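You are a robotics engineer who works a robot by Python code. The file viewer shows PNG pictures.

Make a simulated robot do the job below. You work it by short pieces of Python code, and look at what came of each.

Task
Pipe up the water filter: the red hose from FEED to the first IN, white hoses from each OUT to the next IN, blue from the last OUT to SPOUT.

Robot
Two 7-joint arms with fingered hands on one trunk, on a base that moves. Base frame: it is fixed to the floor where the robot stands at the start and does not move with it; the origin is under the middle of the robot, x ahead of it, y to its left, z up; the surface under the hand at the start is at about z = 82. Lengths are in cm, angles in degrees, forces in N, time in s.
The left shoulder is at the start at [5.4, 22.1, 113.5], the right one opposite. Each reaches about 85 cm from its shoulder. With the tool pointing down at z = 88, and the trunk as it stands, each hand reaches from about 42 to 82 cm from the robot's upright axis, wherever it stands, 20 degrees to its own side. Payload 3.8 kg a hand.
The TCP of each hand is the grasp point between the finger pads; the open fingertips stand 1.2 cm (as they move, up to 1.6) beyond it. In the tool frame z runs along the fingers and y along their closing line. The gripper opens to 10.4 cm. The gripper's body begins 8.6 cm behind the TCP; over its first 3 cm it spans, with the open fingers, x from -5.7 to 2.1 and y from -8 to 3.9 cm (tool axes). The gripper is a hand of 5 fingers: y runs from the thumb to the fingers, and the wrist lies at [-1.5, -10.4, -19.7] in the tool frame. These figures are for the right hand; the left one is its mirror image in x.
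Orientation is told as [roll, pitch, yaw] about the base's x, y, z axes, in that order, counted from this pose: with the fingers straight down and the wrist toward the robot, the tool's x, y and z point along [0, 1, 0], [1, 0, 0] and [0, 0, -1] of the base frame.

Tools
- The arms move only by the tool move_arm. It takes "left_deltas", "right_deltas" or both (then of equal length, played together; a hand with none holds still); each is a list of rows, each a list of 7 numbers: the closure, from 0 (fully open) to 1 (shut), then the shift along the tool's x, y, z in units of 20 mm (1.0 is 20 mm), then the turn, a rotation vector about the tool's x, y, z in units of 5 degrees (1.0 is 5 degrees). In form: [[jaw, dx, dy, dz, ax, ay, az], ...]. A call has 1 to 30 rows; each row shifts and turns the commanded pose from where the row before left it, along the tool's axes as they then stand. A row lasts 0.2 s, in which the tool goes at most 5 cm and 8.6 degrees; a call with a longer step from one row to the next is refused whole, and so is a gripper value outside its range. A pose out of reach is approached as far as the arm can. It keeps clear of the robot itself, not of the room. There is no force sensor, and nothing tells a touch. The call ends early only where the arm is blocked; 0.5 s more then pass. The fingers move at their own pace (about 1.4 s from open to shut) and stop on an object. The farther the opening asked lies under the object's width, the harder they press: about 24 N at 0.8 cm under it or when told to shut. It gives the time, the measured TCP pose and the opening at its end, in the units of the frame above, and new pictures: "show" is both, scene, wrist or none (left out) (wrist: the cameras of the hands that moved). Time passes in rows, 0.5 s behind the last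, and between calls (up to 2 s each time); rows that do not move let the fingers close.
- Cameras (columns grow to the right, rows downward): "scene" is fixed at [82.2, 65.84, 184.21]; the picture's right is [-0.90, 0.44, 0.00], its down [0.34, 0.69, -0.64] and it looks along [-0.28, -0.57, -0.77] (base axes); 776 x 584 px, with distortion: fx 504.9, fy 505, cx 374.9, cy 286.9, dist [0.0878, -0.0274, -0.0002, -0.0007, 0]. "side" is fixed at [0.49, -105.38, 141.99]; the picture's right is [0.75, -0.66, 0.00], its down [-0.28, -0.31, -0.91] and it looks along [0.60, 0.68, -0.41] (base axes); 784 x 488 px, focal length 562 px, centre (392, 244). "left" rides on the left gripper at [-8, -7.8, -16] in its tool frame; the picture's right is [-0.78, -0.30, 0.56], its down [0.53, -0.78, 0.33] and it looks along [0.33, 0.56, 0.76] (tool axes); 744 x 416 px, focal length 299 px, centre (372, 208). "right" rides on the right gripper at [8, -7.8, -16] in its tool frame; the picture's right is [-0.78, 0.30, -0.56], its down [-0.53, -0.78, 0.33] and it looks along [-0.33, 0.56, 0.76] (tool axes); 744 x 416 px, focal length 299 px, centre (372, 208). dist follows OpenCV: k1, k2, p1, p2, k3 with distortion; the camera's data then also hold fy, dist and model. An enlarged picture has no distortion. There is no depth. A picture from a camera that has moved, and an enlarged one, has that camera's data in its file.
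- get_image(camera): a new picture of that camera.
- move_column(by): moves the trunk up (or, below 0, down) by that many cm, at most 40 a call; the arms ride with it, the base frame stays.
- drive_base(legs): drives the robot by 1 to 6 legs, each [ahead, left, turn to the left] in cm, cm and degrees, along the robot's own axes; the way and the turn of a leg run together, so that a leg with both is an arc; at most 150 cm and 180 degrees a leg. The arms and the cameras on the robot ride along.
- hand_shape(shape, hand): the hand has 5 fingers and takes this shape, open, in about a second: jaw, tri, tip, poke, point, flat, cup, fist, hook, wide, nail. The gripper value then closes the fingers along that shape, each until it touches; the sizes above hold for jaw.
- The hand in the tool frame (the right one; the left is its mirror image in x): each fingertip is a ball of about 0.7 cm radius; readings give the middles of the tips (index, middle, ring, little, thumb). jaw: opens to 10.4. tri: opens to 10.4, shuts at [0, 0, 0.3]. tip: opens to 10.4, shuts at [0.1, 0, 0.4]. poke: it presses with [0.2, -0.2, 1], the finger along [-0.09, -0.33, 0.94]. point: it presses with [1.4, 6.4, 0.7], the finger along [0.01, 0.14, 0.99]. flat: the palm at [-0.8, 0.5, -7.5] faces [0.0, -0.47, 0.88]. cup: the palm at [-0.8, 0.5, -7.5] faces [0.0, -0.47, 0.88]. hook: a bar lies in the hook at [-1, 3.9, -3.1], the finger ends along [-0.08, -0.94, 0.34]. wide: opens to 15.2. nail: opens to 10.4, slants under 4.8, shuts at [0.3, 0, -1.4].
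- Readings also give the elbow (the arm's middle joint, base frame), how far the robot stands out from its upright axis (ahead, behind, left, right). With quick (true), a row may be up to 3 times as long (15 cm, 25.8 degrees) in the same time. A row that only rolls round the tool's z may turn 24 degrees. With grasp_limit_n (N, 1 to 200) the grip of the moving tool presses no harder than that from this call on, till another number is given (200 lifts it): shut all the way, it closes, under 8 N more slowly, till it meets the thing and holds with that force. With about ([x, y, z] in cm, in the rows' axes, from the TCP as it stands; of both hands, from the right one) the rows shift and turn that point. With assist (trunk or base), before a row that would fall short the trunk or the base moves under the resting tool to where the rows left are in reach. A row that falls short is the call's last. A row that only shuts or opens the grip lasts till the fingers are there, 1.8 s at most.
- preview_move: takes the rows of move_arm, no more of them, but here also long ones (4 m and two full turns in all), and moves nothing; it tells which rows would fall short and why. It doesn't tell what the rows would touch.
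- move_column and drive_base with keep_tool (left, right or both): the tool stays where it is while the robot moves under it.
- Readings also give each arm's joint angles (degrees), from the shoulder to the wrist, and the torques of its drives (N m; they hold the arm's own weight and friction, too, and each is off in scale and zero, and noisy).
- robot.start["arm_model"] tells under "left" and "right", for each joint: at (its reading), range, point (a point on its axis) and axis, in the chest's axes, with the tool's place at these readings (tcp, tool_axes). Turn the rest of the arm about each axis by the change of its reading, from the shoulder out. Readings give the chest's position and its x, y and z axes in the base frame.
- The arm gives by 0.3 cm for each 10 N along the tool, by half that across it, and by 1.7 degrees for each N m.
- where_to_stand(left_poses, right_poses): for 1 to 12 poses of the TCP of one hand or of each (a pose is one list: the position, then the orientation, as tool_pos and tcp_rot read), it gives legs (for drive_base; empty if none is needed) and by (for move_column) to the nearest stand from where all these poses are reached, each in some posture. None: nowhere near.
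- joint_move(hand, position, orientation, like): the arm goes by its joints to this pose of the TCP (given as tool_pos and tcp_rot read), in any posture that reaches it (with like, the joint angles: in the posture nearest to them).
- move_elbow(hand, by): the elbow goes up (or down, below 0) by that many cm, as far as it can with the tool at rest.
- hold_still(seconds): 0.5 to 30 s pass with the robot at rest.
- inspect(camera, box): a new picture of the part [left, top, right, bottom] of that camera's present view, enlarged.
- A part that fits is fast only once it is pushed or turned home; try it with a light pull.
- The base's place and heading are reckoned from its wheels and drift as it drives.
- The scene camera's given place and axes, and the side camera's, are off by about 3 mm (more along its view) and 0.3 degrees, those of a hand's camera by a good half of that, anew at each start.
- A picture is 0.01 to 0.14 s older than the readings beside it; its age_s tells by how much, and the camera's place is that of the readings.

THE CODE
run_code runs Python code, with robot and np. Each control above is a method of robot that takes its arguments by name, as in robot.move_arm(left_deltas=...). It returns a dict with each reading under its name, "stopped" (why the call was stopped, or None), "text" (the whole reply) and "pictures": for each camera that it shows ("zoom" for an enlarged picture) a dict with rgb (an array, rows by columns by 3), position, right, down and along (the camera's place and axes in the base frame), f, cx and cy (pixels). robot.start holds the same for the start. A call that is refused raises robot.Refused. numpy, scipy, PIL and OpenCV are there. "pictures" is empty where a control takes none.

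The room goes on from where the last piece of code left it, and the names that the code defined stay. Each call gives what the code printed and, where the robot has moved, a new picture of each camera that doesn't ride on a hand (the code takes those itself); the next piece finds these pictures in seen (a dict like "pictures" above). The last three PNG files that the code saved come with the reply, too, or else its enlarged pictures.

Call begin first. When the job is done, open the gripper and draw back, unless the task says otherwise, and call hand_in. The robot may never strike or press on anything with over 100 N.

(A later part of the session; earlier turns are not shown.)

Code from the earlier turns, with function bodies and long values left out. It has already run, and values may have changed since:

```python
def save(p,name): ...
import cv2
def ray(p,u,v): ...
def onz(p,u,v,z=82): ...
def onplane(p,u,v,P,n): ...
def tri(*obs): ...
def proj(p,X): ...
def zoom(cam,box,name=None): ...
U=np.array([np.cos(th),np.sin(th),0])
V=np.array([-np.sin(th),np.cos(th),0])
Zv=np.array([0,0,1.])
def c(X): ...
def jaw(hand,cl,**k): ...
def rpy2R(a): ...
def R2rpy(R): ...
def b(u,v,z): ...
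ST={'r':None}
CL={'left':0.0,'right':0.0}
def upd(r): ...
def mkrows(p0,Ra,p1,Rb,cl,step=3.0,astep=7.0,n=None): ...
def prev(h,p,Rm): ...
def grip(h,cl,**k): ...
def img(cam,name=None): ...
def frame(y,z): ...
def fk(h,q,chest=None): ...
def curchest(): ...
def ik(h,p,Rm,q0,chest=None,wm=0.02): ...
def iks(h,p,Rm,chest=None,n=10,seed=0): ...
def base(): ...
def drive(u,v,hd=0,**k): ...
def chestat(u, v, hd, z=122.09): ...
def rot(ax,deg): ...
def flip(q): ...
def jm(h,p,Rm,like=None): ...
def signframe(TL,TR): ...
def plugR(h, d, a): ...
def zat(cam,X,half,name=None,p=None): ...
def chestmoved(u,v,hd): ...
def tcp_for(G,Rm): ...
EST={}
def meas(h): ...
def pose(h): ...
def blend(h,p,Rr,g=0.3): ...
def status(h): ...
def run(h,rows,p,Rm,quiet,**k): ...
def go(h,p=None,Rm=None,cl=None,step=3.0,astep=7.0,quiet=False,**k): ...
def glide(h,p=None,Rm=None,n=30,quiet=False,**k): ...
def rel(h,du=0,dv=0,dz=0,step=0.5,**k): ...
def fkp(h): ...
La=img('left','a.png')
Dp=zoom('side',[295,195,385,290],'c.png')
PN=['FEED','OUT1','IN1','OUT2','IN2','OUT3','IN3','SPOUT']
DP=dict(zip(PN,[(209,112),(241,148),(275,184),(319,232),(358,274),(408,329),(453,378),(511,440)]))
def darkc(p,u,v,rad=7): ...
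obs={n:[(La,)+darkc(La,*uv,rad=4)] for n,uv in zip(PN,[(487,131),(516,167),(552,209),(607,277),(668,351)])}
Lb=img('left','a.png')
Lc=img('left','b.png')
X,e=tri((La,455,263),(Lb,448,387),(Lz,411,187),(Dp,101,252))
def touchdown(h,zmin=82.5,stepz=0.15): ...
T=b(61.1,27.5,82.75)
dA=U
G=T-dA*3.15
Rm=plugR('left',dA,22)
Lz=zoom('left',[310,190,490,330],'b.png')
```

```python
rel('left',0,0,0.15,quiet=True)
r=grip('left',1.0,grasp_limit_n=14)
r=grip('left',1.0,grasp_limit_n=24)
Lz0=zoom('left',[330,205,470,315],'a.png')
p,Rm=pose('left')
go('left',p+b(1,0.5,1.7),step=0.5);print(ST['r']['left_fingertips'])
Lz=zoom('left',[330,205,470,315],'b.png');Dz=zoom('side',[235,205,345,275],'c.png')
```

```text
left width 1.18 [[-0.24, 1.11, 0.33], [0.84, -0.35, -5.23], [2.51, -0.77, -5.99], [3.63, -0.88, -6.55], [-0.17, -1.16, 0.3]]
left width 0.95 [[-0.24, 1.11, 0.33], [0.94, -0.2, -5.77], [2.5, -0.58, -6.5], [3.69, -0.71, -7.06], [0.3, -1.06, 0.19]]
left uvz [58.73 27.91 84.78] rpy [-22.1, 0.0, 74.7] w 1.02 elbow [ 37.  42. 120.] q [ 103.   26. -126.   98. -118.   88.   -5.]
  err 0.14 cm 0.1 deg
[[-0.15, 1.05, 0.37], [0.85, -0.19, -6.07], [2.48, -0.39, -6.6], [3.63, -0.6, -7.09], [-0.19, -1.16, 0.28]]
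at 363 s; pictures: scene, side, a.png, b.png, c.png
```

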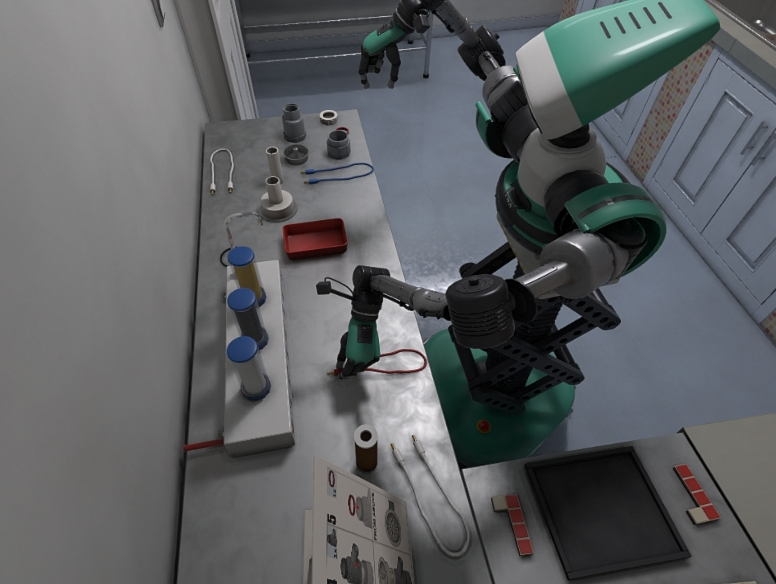

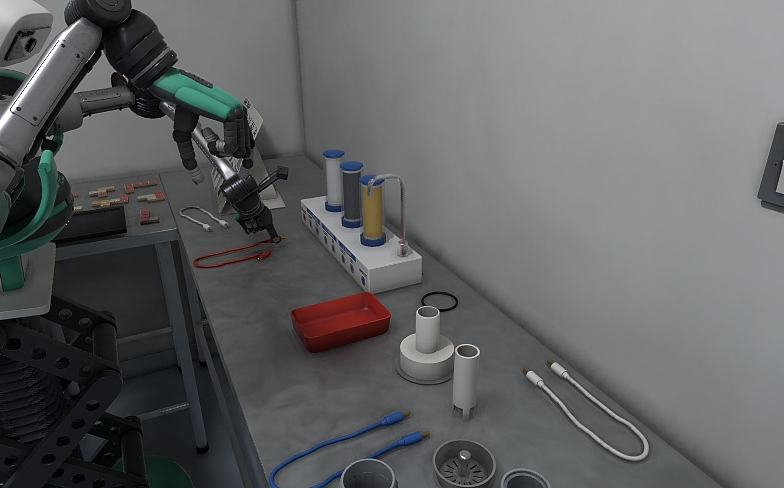

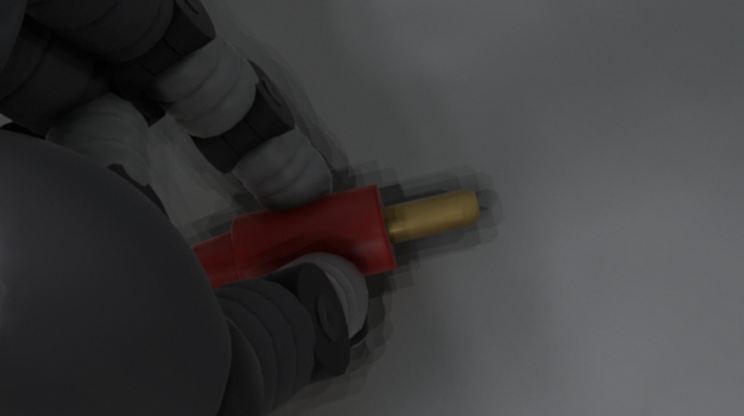

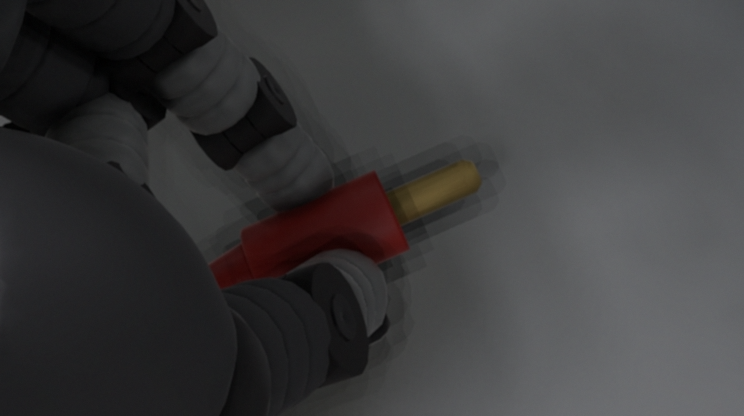

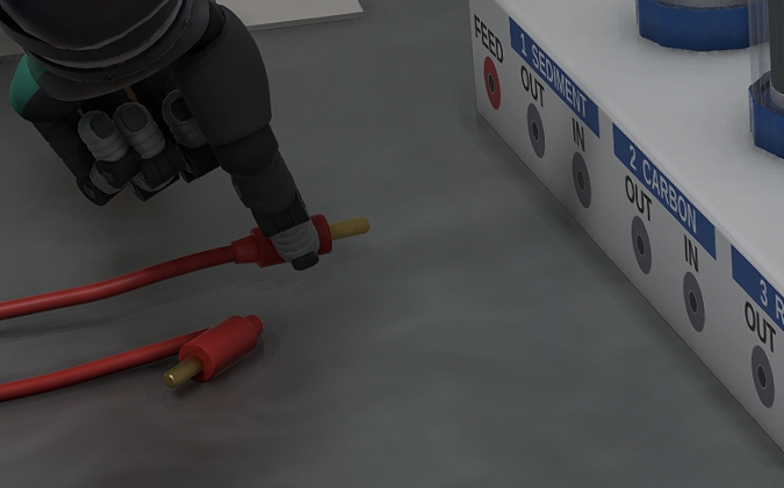

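```python
def pinmask(p):
    im=cv2.GaussianBlur(np.asarray(p['rgb']).astype(np.float32),(0,0),1.0);r,g,bl=im[...,0],im[...,1],im[...,2]
    return ((g-bl)>0.16*g+2)&(g>0.62*r)&(r>0.85*g)&(g>18)
def pin(p,near,dirX=None):
    # near: a 3D point near the pin; dirX: rough 3D heading. gives base and tip pixels on the pin's axis, and its width
    m=cv2.morphologyEx(pinmask(p).astype(np.uint8),cv2.MORPH_CLOSE,np.ones((5,5),np.uint8))
    m=cv2.morphologyEx(m,cv2.MORPH_OPEN,np.ones((3,3),np.uint8))
    n,lab,st,cen=cv2.connectedComponentsWithStats(m);q=proj(p,near)
    ok=[i for i in range(1,n) if st[i,4]>80]
    i=min(ok,key=lambda i:np.linalg.norm(cen[i]-q));yy,xx=np.nonzero(lab==i);P=np.c_[xx,yy].astype(float)
    mu=P.mean(0);w,vv=np.linalg.eigh(np.cov((P-mu).T));a=vv[:,1]
    dirX=U if dirX is None else dirX
    if a@(proj(p,near+dirX)-q)<0: a=-a
    s=(P-mu)@a;t=(P-mu)@[-a[1],a[0]]
    return mu+a*np.percentile(s,0.5),mu+a*np.percentile(s,99.7),np.percentile(t,98)-np.percentile(t,2)
p,Rm=pose('left')
for i in range(6):
    upd(robot.hold_still(seconds=0.7))
    Lz=zoom('left',[330,205,470,315]);Dz=zoom('side',[235,205,345,275])
    a=pin(Lz,p+U*2.5);d=pin(Dz,p+U*2.5)
    print(np.round(a[0]),np.round(a[1]),round(np.degrees(np.arctan2(*(a[1]-a[0])[::-1])),1),np.round(d[0]),np.round(d[1]),ST['r']['left_fingertips'][0],ST['r']['left_fingertips'][4])
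```

```text
[394. 208.] [477. 172.] -23.7 [330. 232.] [368. 224.] [-0.15, 1.05, 0.37] [-0.19, -1.16, 0.28]
[392. 211.] [477. 177.] -22.0 [329. 234.] [368. 226.] [-0.16, 1.21, 0.32] [-0.19, -1.16, 0.28]
[392. 211.] [477. 177.] -21.9 [329. 234.] [368. 226.] [-0.16, 1.21, 0.32] [-0.19, -1.16, 0.28]
[392. 211.] [477. 177.] -21.8 [329. 234.] [368. 226.] [-0.16, 1.21, 0.32] [-0.19, -1.16, 0.28]
[392. 211.] [477. 177.] -21.9 [329. 234.] [368. 226.] [-0.16, 1.21, 0.32] [-0.19, -1.16, 0.28]
[392. 211.] [477. 177.] -21.8 [329. 234.] [368. 226.] [-0.16, 1.21, 0.32] [-0.19, -1.16, 0.28]
at 368 s; pictures: scene, side, 317_zoom.png, 319_zoom.png, 320_zoom.png
```

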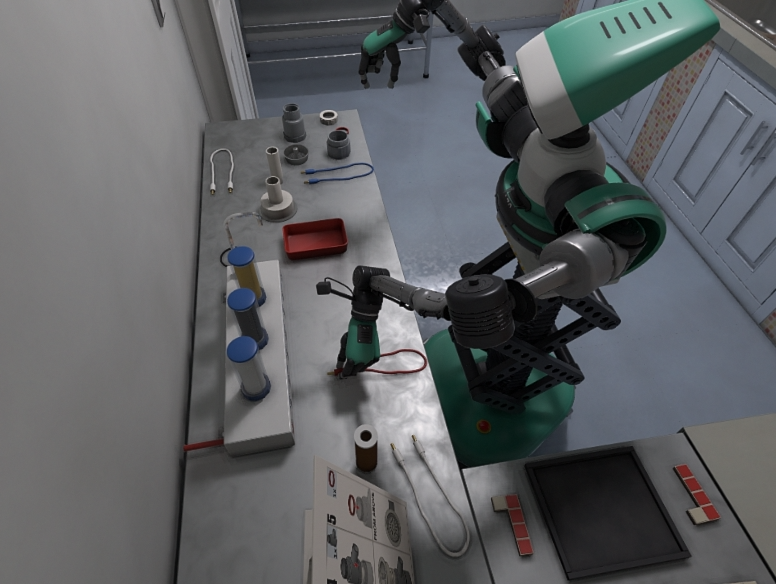

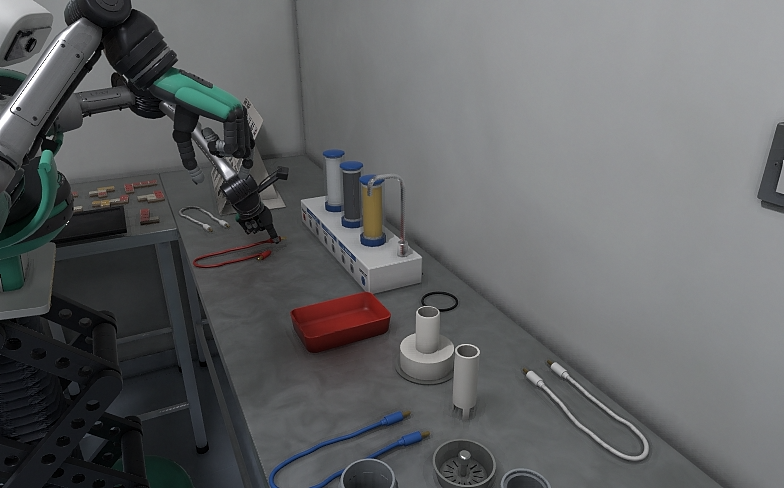

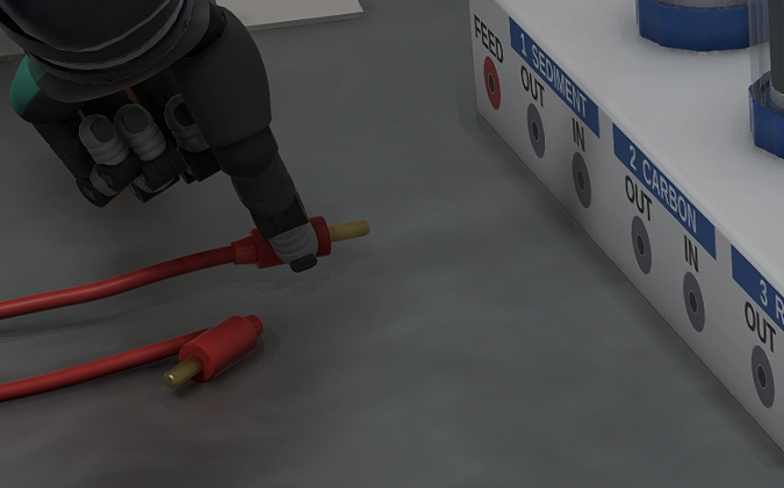

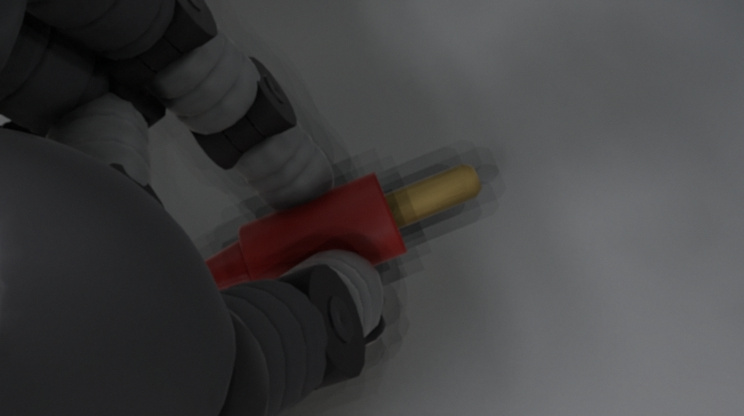

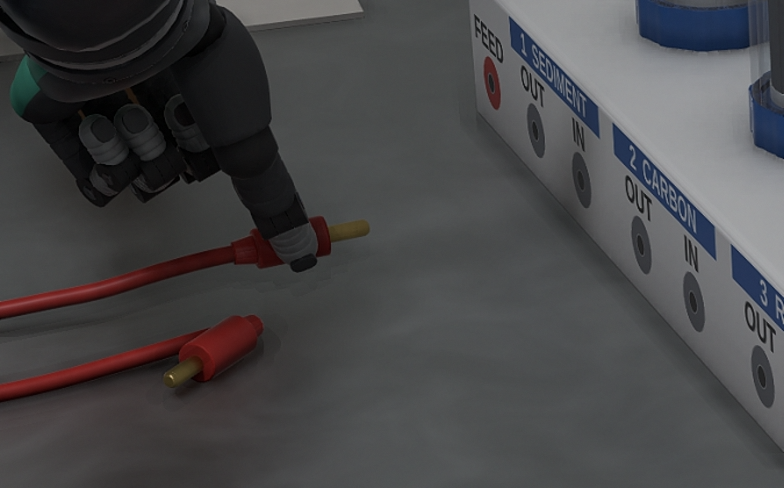

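```python
def pindir(pa,a,pb,bb):
    n1=np.cross(ray(pa,*a[0])[1],ray(pa,*a[1])[1]);n2=np.cross(ray(pb,*bb[0])[1],ray(pb,*bb[1])[1])
    d=np.cross(n1,n2);d/=np.linalg.norm(d);return d if d@U>0 else -d
def angs(d): d=c(d);return np.round([np.degrees(np.arctan2(d[1],d[0])),np.degrees(np.arcsin(d[2]))],1)
print('yaw,pitch',angs(pindir(Lz,a,Dz,d)));Tp,e=tri((Lz,)+tuple(a[1]),(Dz,)+tuple(d[1]));print(c(Tp),e,c(Tp-p))
PORT={n:b(70.35,v,84.3) for n,v in zip(PN,[39.15,33.65,28.26,21.65,16.25,9.65,4.25,-2.3])}
off=Tp-p
glide('left',PORT['FEED']-off-U*3+V*-4,n=14,quiet=True)
glide('left',PORT['FEED']-off-U*2,n=10)
Lz=zoom('left',[350,195,490,305],'a.png');Dz=zoom('side',[270,195,340,245],'b.png')
print(proj(Lz,PORT['FEED']),proj(Dz,PORT['FEED']))
```

```text
yaw,pitch [0.2 0.4]
[62.04 27.7  84.29] [0.02, 0.02] [ 3.25 -0.23 -0.56]
left uvz [65.25 39.32 84.73] rpy [-22.0, 0.1, 74.6] w 1.08 elbow [ 35.  47. 119.] q [ 101.   37. -125.   86. -123.   78.  -22.]
  err 0.21 cm 0.1 deg
[505.91 168.72] [380.11 215.66]
at 373 s; pictures: scene, side, a.png, b.png
```

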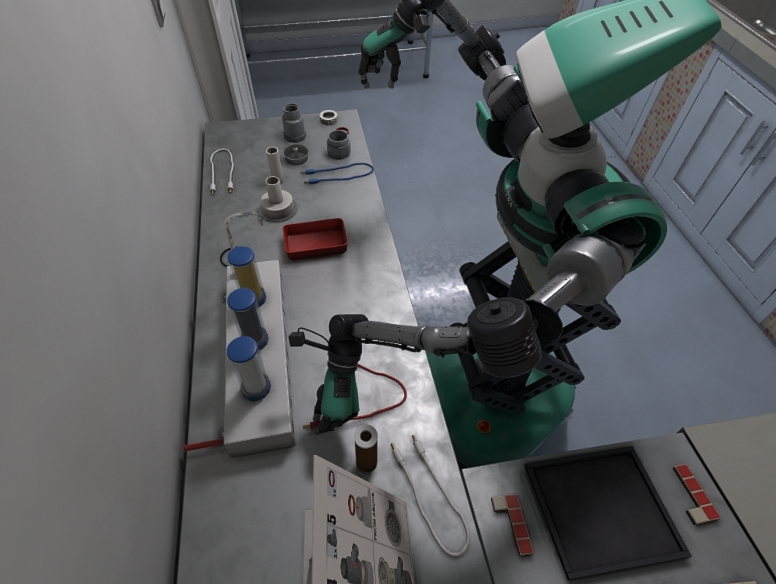

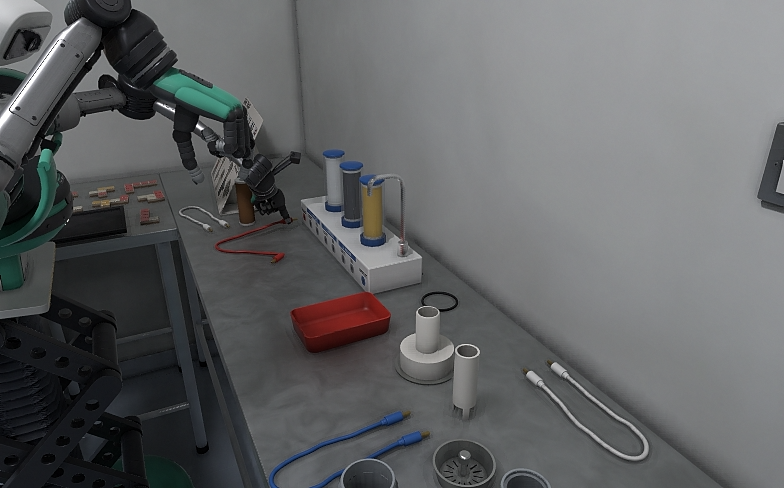

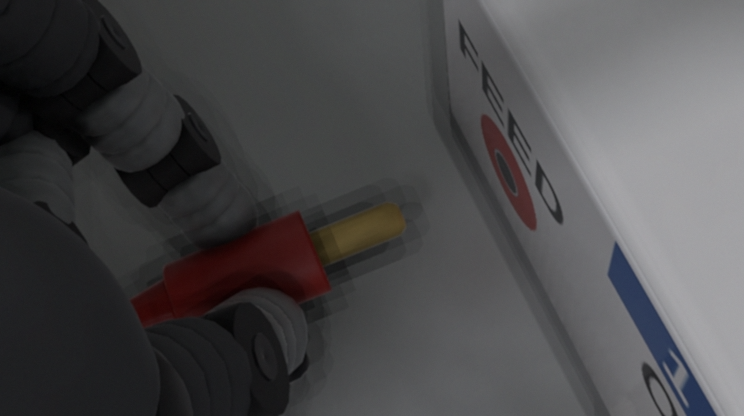

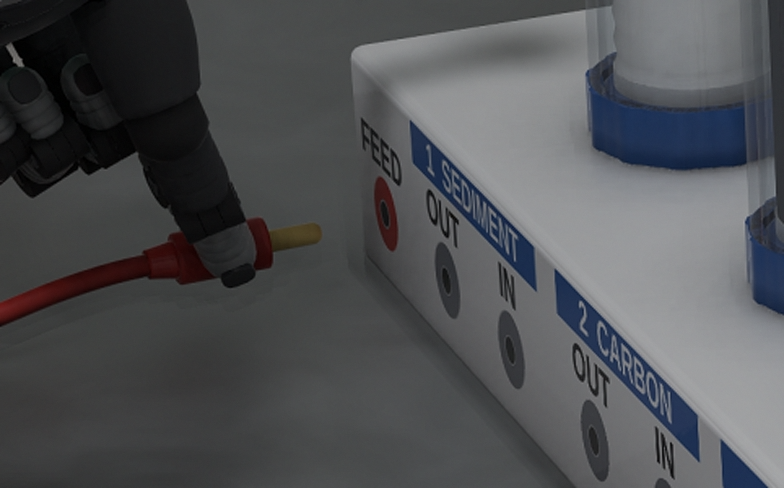

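```python
def measure(h,port,Lz,Dz,hole_px,show=True):
    p,Rm=pose(h);near=p+U*2.5-Zv*0.4
    a=pin(Lz,near);d=pin(Dz,near)
    Tp,e=tri((Lz,)+tuple(a[1]),(Dz,)+tuple(d[1]));H,e2=tri((Lz,)+tuple(hole_px),(Dp,)+tuple(DP[port]))
    dd=pindir(Lz,a,Dz,d)
    if show: print('tip',c(Tp),e,'hole',c(H),e2,'hole-tip',c(H-Tp),'yaw,pitch',angs(dd),'px',np.round(a[1]),np.round(d[1]))
    return H-Tp,dd,H
o,dd,H=measure('left','FEED',Lz,Dz,(507,172))
p,Rm=pose('left');go('left',p+o-U*0.45,step=0.5)
Lz=zoom('left',[350,195,490,305],'a.png');Dz=zoom('side',[270,195,340,245],'b.png')
print(proj(Lz,H))
```

```text
tip [68.49 39.11 84.16] [0.08, 0.08] hole [70.38 39.04 84.39] [0.06, 0.06] hole-tip [ 1.89 -0.06  0.23] yaw,pitch [0.3 0.5] px [401. 215.] [321. 231.]
left uvz [66.53 39.22 85.08] rpy [-22.0, 0.1, 74.6] w 1.08 elbow [ 35.  46. 119.] q [ 100.   35. -125.   83. -122.   78.  -24.]
  err 0.10 cm 0.1 deg
[436.63 195.43]
at 374 s; pictures: scene, side, a.png, b.png
```

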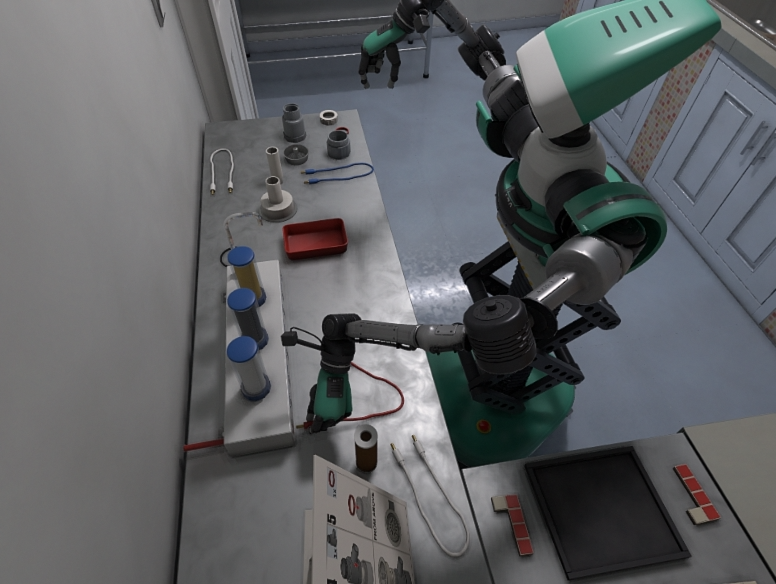

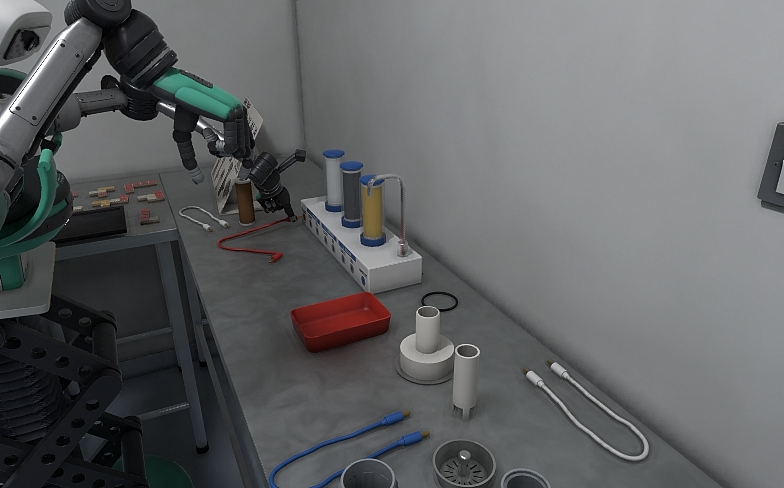

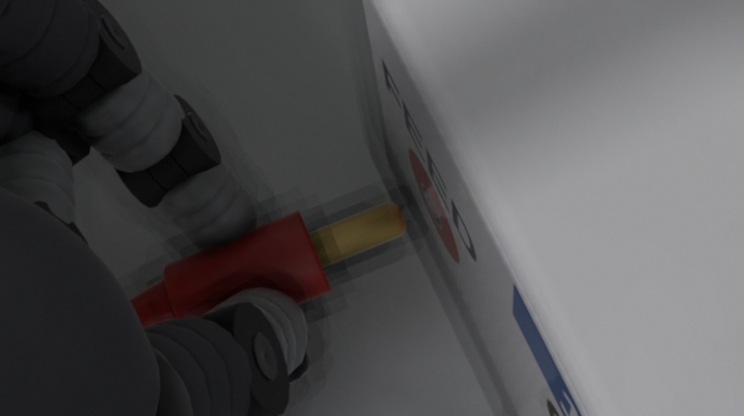

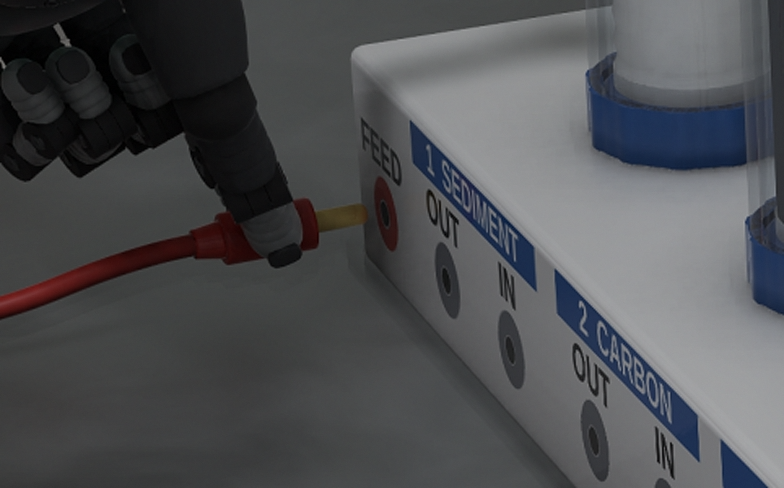

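```python
o,dd,H=measure('left','FEED',Lz,Dz,(434.5,205))
oc=c(o)
rel('left',0,oc[1],oc[2],quiet=True)
Lz=zoom('left',[350,195,490,305],'a.png');Dz=zoom('side',[270,195,340,245],'b.png')
print(ST['r']['left_joint torques'])
```

```text
tip [69.75 38.81 84.62] [0.1, 0.1] hole [70.32 38.84 84.48] [0.06, 0.06] hole-tip [ 0.56  0.03 -0.15] yaw,pitch [0.1 0.4] px [401. 216.] [367. 212.]
[15.43, -1.65, 6.51, -1.27, -0.58, 0.64, 0.1]
at 375 s; pictures: scene, side, a.png, b.png
```

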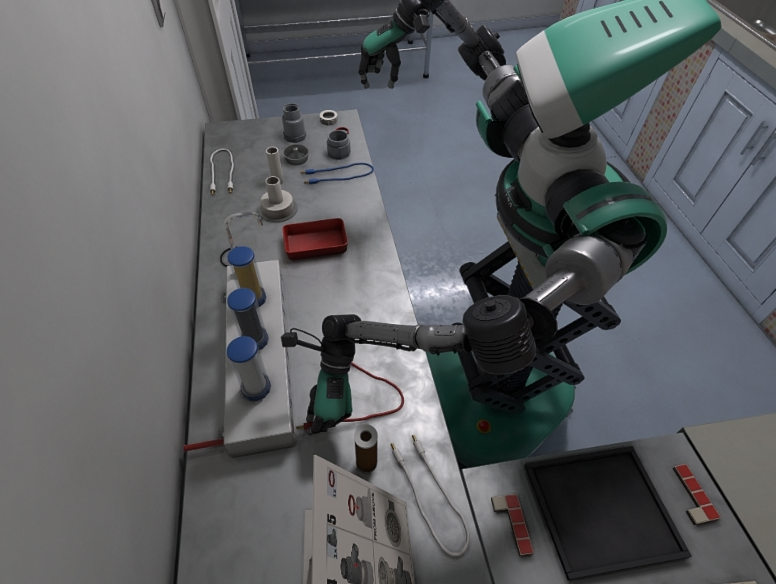

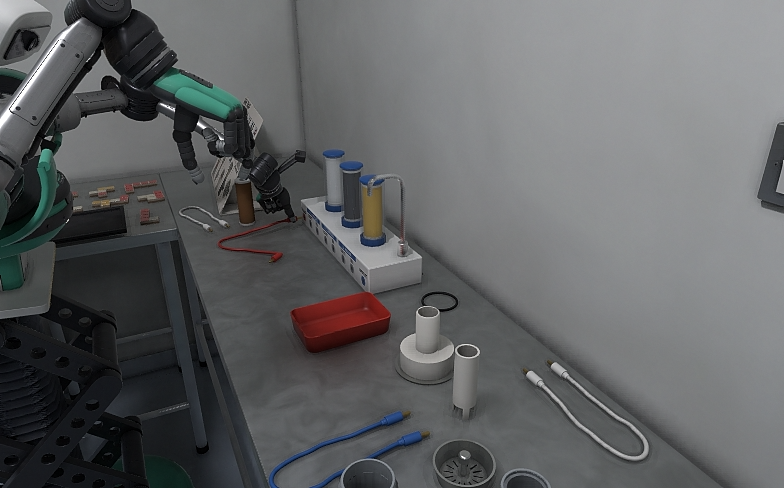

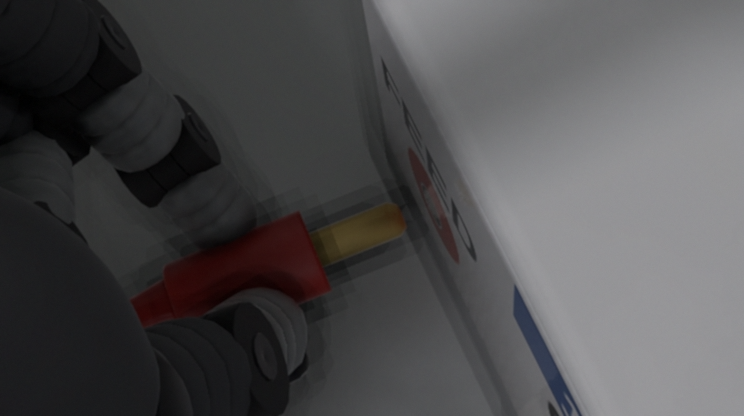

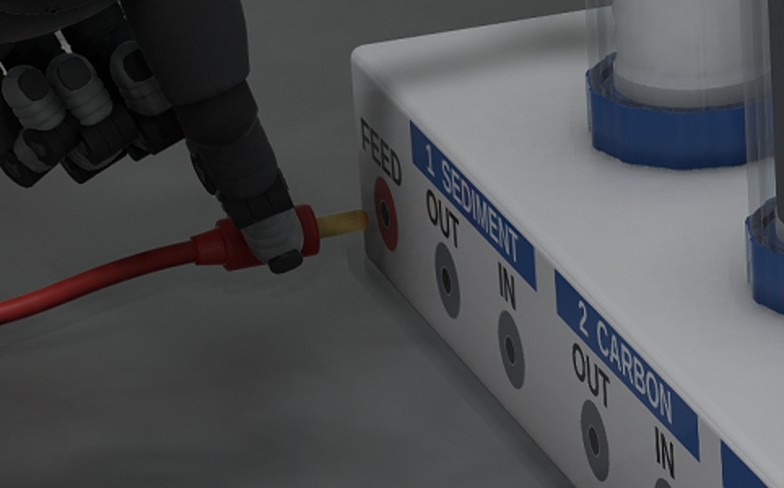

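```python
rel('left',1.1,0,0,step=0.15);print(ST['r']['left_joint torques'],ST['r']['left_fingertips'][0],ST['r']['left_fingertips'][4])
Lz=zoom('left',[350,195,490,305],'a.png');Dz=zoom('side',[270,195,340,245],'b.png')
```

```text
left uvz [67.61 39.34 84.9 ] rpy [-22.1, 0.1, 74.6] w 1.08 elbow [ 35.  45. 119.] q [ 100.   34. -124.   79. -122.   76.  -25.]
  err 0.05 cm 0.1 deg
[16.97, -1.34, 6.83, -1.94, -0.73, 0.41, 0.03] [-0.16, 1.21, 0.32] [-0.09, -1.21, 0.28]
at 377 s; pictures: scene, side, a.png, b.png
```

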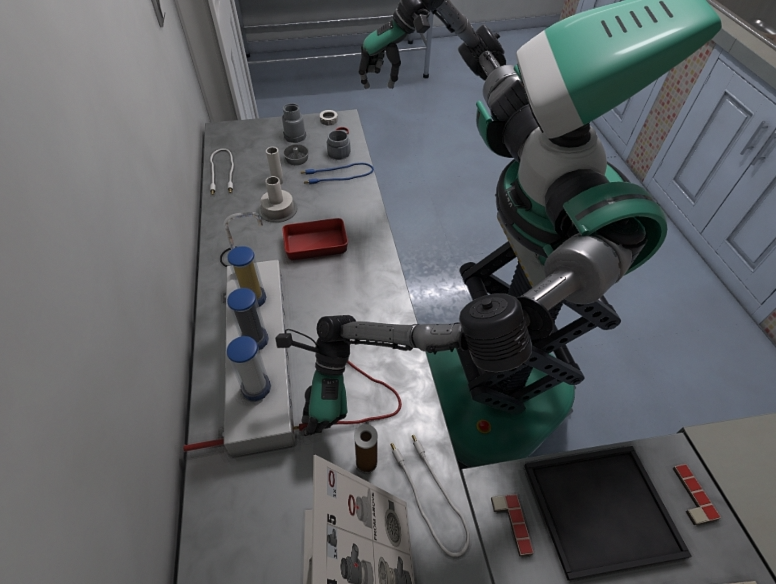

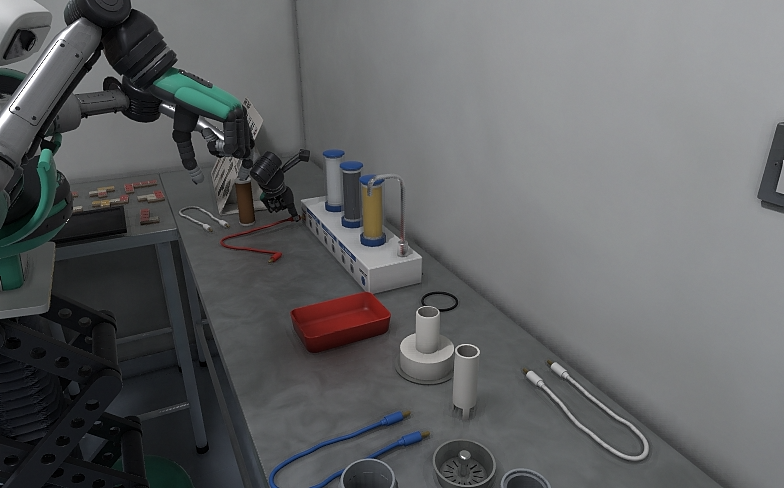

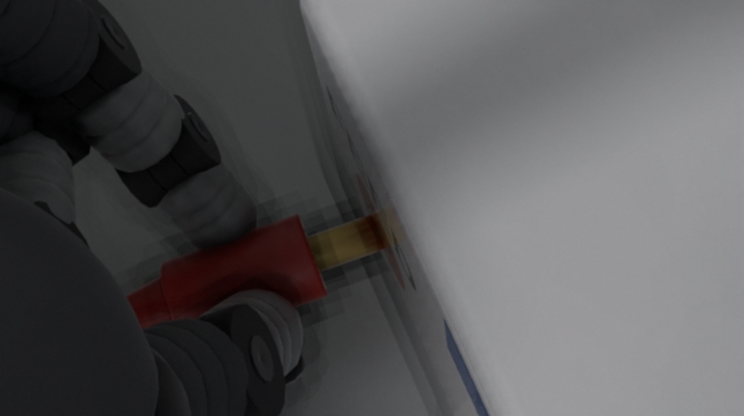

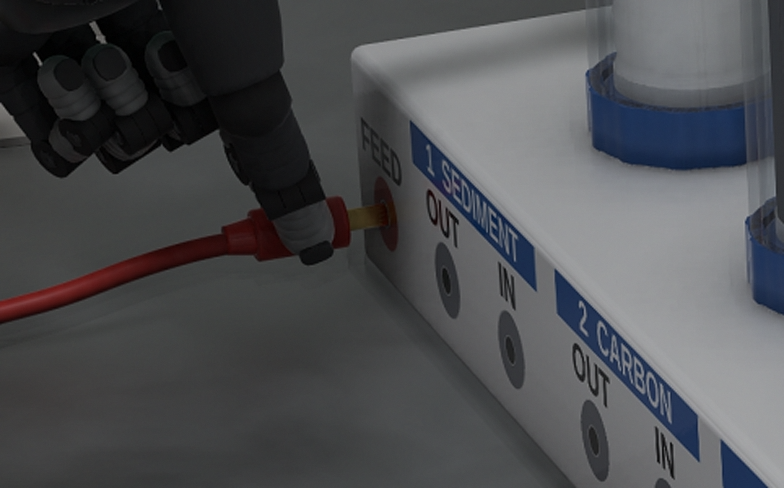

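```python
def tq(h): r=ST['r'];print('  tq',r[h+'_joint torques'],'tips',r[h+'_fingertips'][0],r[h+'_fingertips'][4],'w',r[h+'_width'])
rel('left',0.6,0,0,step=0.15);tq('left')
Dz=zoom('side',[270,195,340,245],'a.png')
rel('left',0.6,0,0,step=0.15);tq('left')
Lz=zoom('left',[350,195,490,305],'b.png');Dz=zoom('side',[270,195,340,245],'c.png')
```

```text
left uvz [68.05 39.42 84.87] rpy [-22.1, 0.0, 74.7] w 0.95 elbow [ 35.  45. 119.] q [  99.   33. -124.   77. -121.   76.  -26.]
  err 0.21 cm 0.1 deg
  tq [17.56, -1.69, 7.47, -3.64, -1.57, -0.57, 0.29] tips [-0.16, 1.21, 0.32] [0.15, -1.05, 0.18] w 0.95
left uvz [68.25 39.28 84.98] rpy [-21.9, 0.0, 74.8] w 0.94 elbow [ 36.  45. 119.] q [  99.   32. -124.   76. -121.   76.  -27.]
  err 0.55 cm 0.2 deg
  tq [17.86, -2.06, 7.25, -4.45, -1.99, -1.02, 0.29] tips [-0.16, 1.21, 0.32] [0.15, -1.05, 0.18] w 0.94
at 380 s; pictures: scene, side, a.png, b.png, c.png
```

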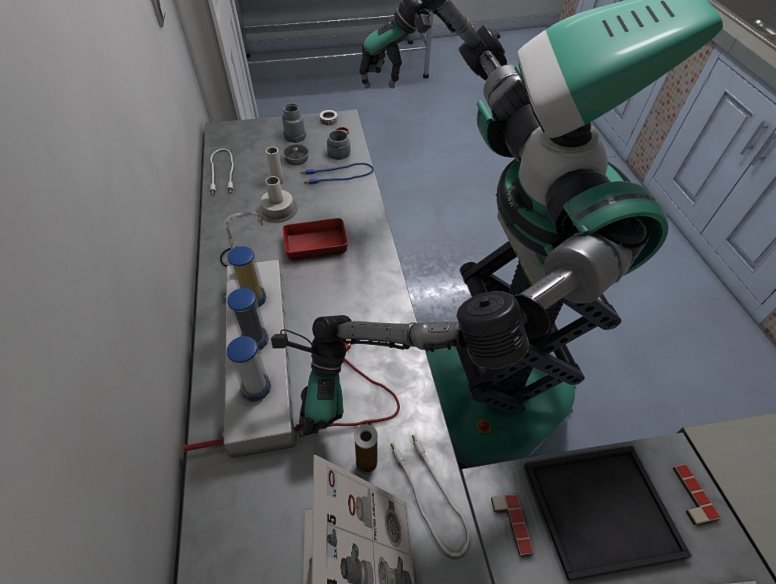

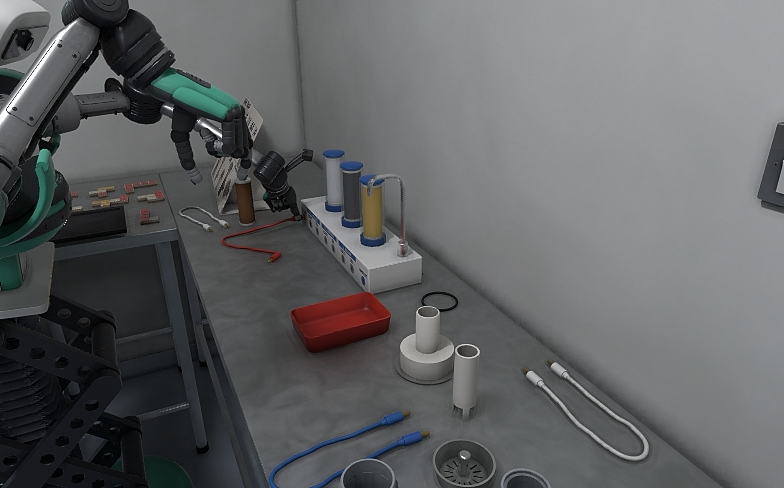

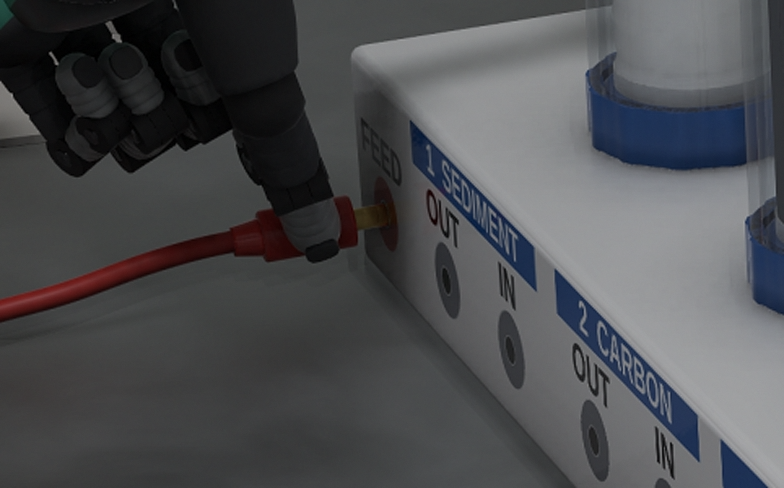

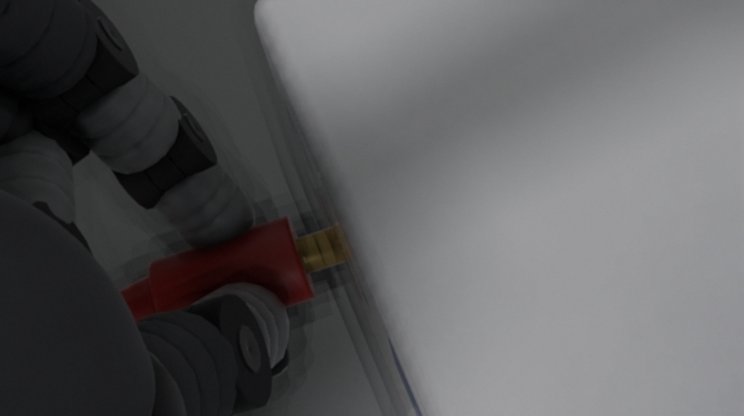

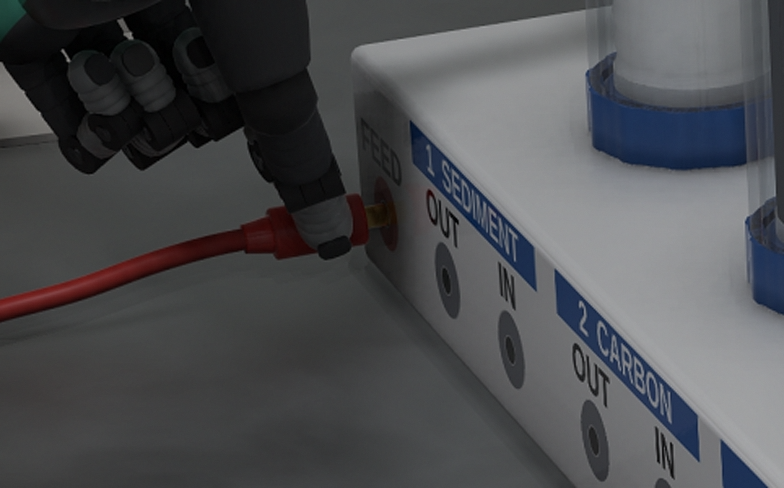

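```python
rel('left',0.5,0,0,step=0.15);tq('left')
Dz=zoom('side',[270,195,340,245],'a.png')
rel('left',0.5,0,0,step=0.15);tq('left')
Lz=zoom('left',[350,195,490,305],'b.png');Dz=zoom('side',[270,195,340,245],'c.png')
```

```text
left uvz [68.93 39.35 85.04] rpy [-21.9, 0.0, 74.9] w 0.98 elbow [ 36.  44. 118.] q [  98.   32. -123.   74. -120.   76.  -28.]
  err 0.23 cm 0.2 deg
  tq [17.54, -2.6, 7.28, -4.14, -1.95, -1.72, 0.29] tips [-0.09, 1.14, 0.28] [0.49, -0.89, 0.03] w 0.98
left uvz [69.41 39.24 85.43] rpy [-22.0, 0.0, 74.9] w 0.98 elbow [ 36.  44. 118.] q [  98.   31. -123.   72. -120.   76.  -29.]
  err 0.51 cm 0.1 deg
  tq [14.92, -1.63, 5.18, -3.15, -1.25, -1.49, 0.18] tips [-0.09, 0.82, 0.23] [0.56, -0.63, 0.05] w 0.98
at 382 s; pictures: scene, side, a.png, b.png, c.png
```

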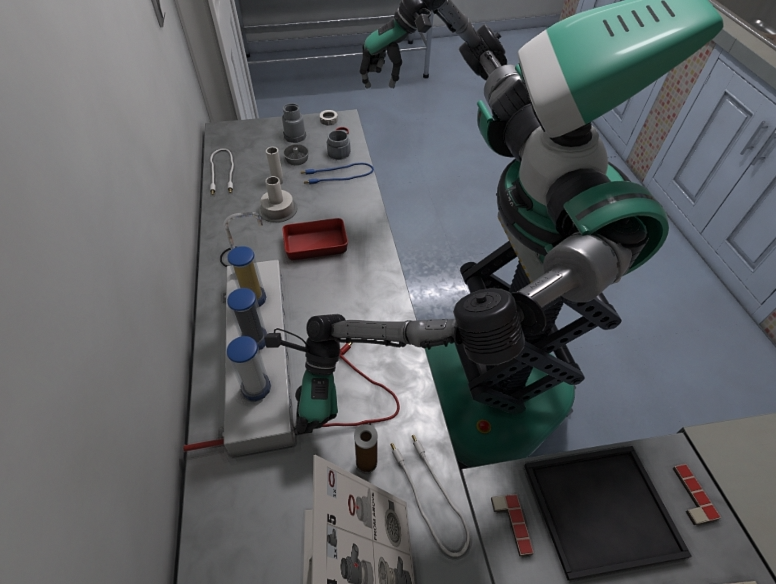

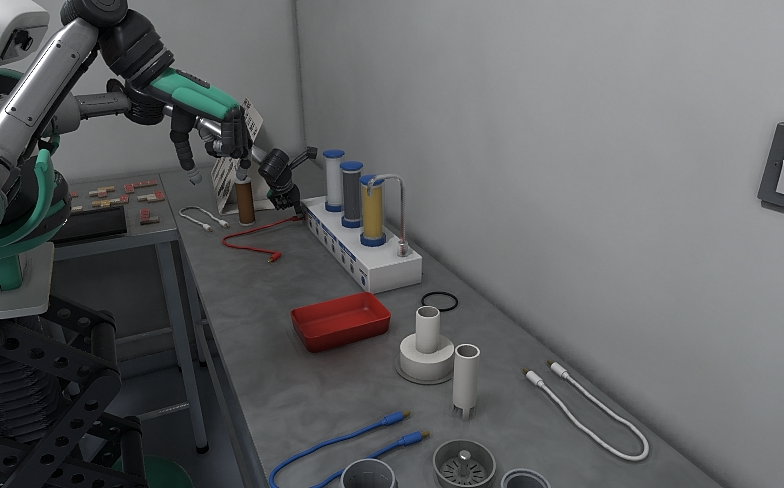

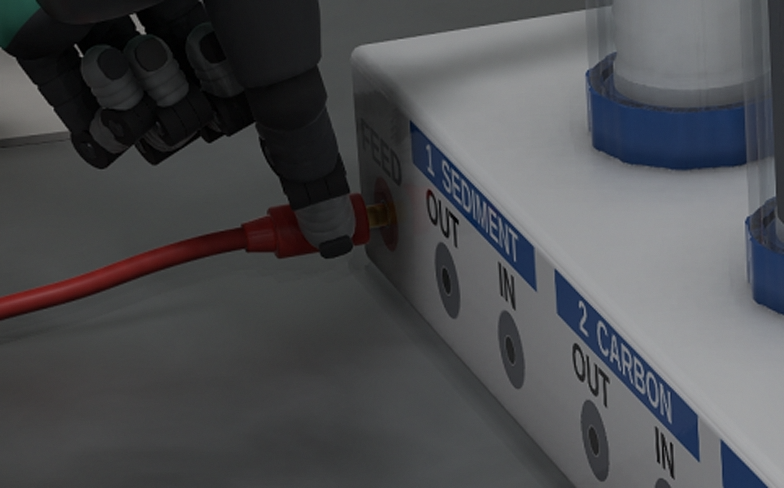

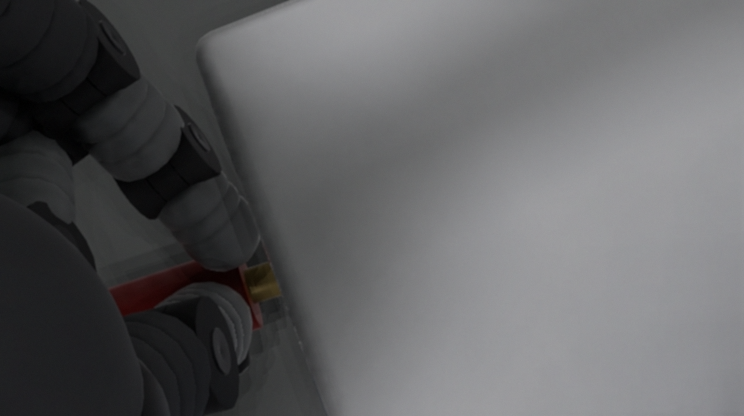

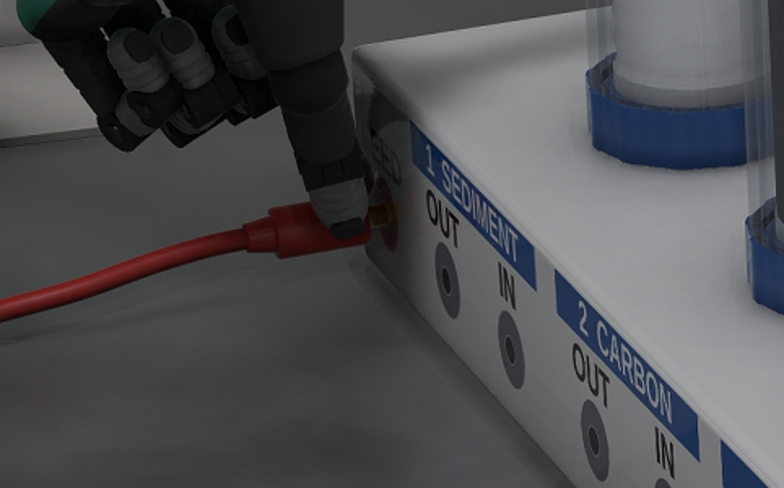

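```python
rel('left',-0.45,0,0,step=0.25,quiet=True)
grip('left',0.78)
EST.pop('left');status('left');print(c(fkp('left')))
rel('left',-2.0,0,0,step=0.5)
Lz=zoom('left',[350,195,490,305],'a.png');Dz=zoom('side',[270,195,340,245],'b.png')
Sz=zoom('scene',[270,395,350,455],'c.png')
```

```text
left uvz [69.53 39.36 85.57] rpy [-22.5, 0.1, 74.6] w 1.1 elbow [ 36.  44. 119.] q [  98.   31. -123.   73. -120.   76.  -28.]
  err 0.67 cm 0.6 deg
left width 2.55 [[0.02, 2.05, 0.46], [0.8, -0.41, -4.86], [2.47, -0.68, -5.6], [3.71, -0.75, -6.18], [0.03, -1.8, 0.26]]
left uvz [69.56 39.24 84.89] rpy [-22.1, 0.2, 74.6] w 2.55 elbow [ 36.  44. 118.] q [  98.   31. -123.   73. -120.   75.  -28.]
[69.56 39.39 84.96]
left uvz [67.53 39.32 84.92] rpy [-22.2, 0.0, 74.6] w 2.29 elbow [ 35.  46. 119.] q [  99.   34. -124.   79. -122.   77.  -25.]
  err 0.08 cm 0.2 deg
at 385 s; pictures: scene, side, a.png, b.png, c.png
```

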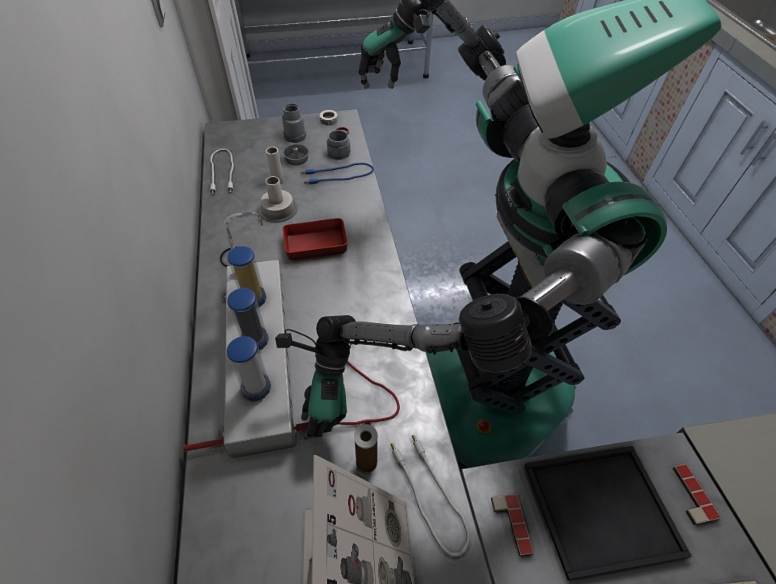

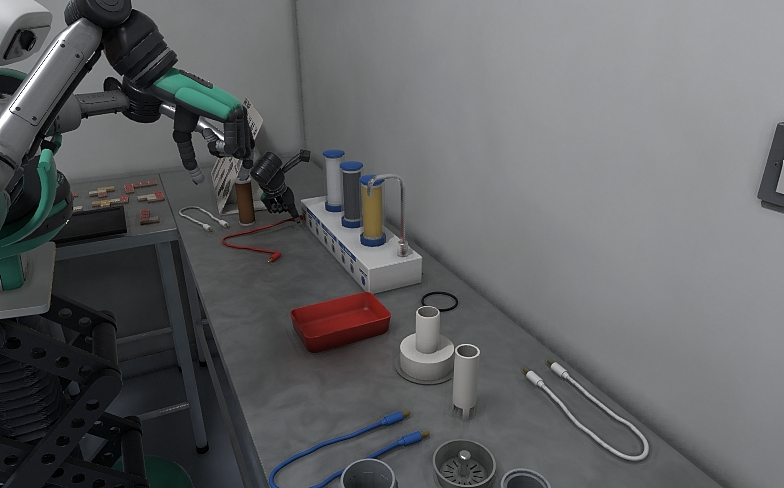

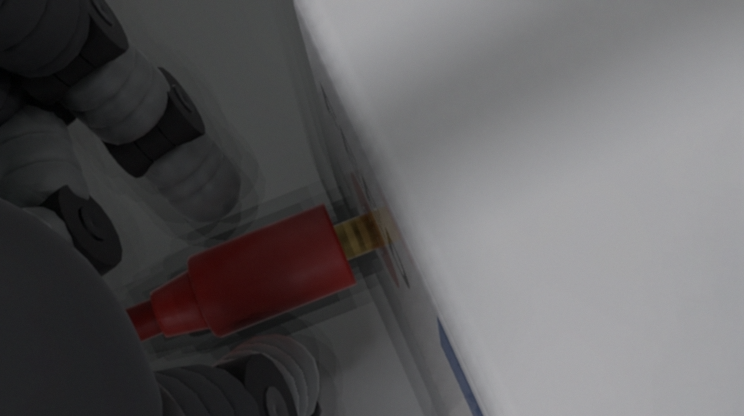

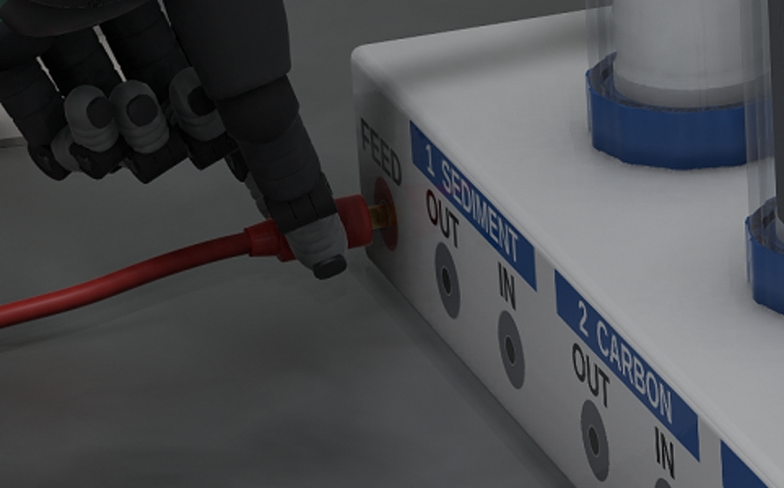

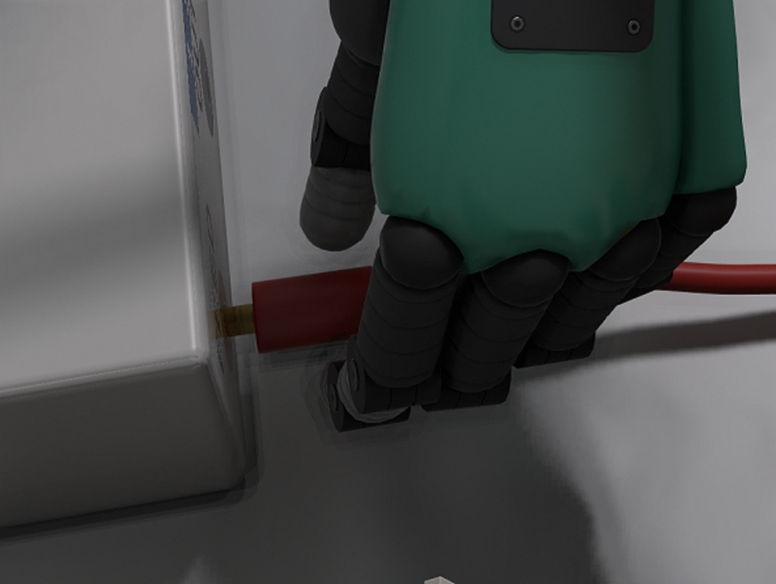

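```python
Rm=plugR('left',U,36)
G=b(66.4,39.3,84.33)
go('left',tcp_for(G,Rm),Rm,step=0.5,astep=3)
grip('left',1.0,grasp_limit_n=30);tq('left')
Lz=zoom('left',[350,195,490,305],'a.png');Dz=zoom('side',[270,195,340,245],'b.png')
```

```text
left uvz [66.14 39.35 84.47] rpy [-35.8, 0.3, 74.6] w 2.29 elbow [ 34.  48. 119.] q [  99.   39. -127.   91. -138.   76.   -5.]
  err 0.16 cm 0.4 deg
left width 0.16 [[-0.17, 0.72, 0.48], [0.78, -0.29, -5.35], [2.5, -0.68, -6.06], [3.49, -0.83, -6.66], [0.01, -0.93, 0.39]]
  tq [15.1, -1.48, 6.56, -1.04, -0.58, 0.64, 0.12] tips [-0.17, 0.72, 0.48] [0.01, -0.93, 0.39] w 0.16
at 388 s; pictures: scene, side, a.png, b.png
```

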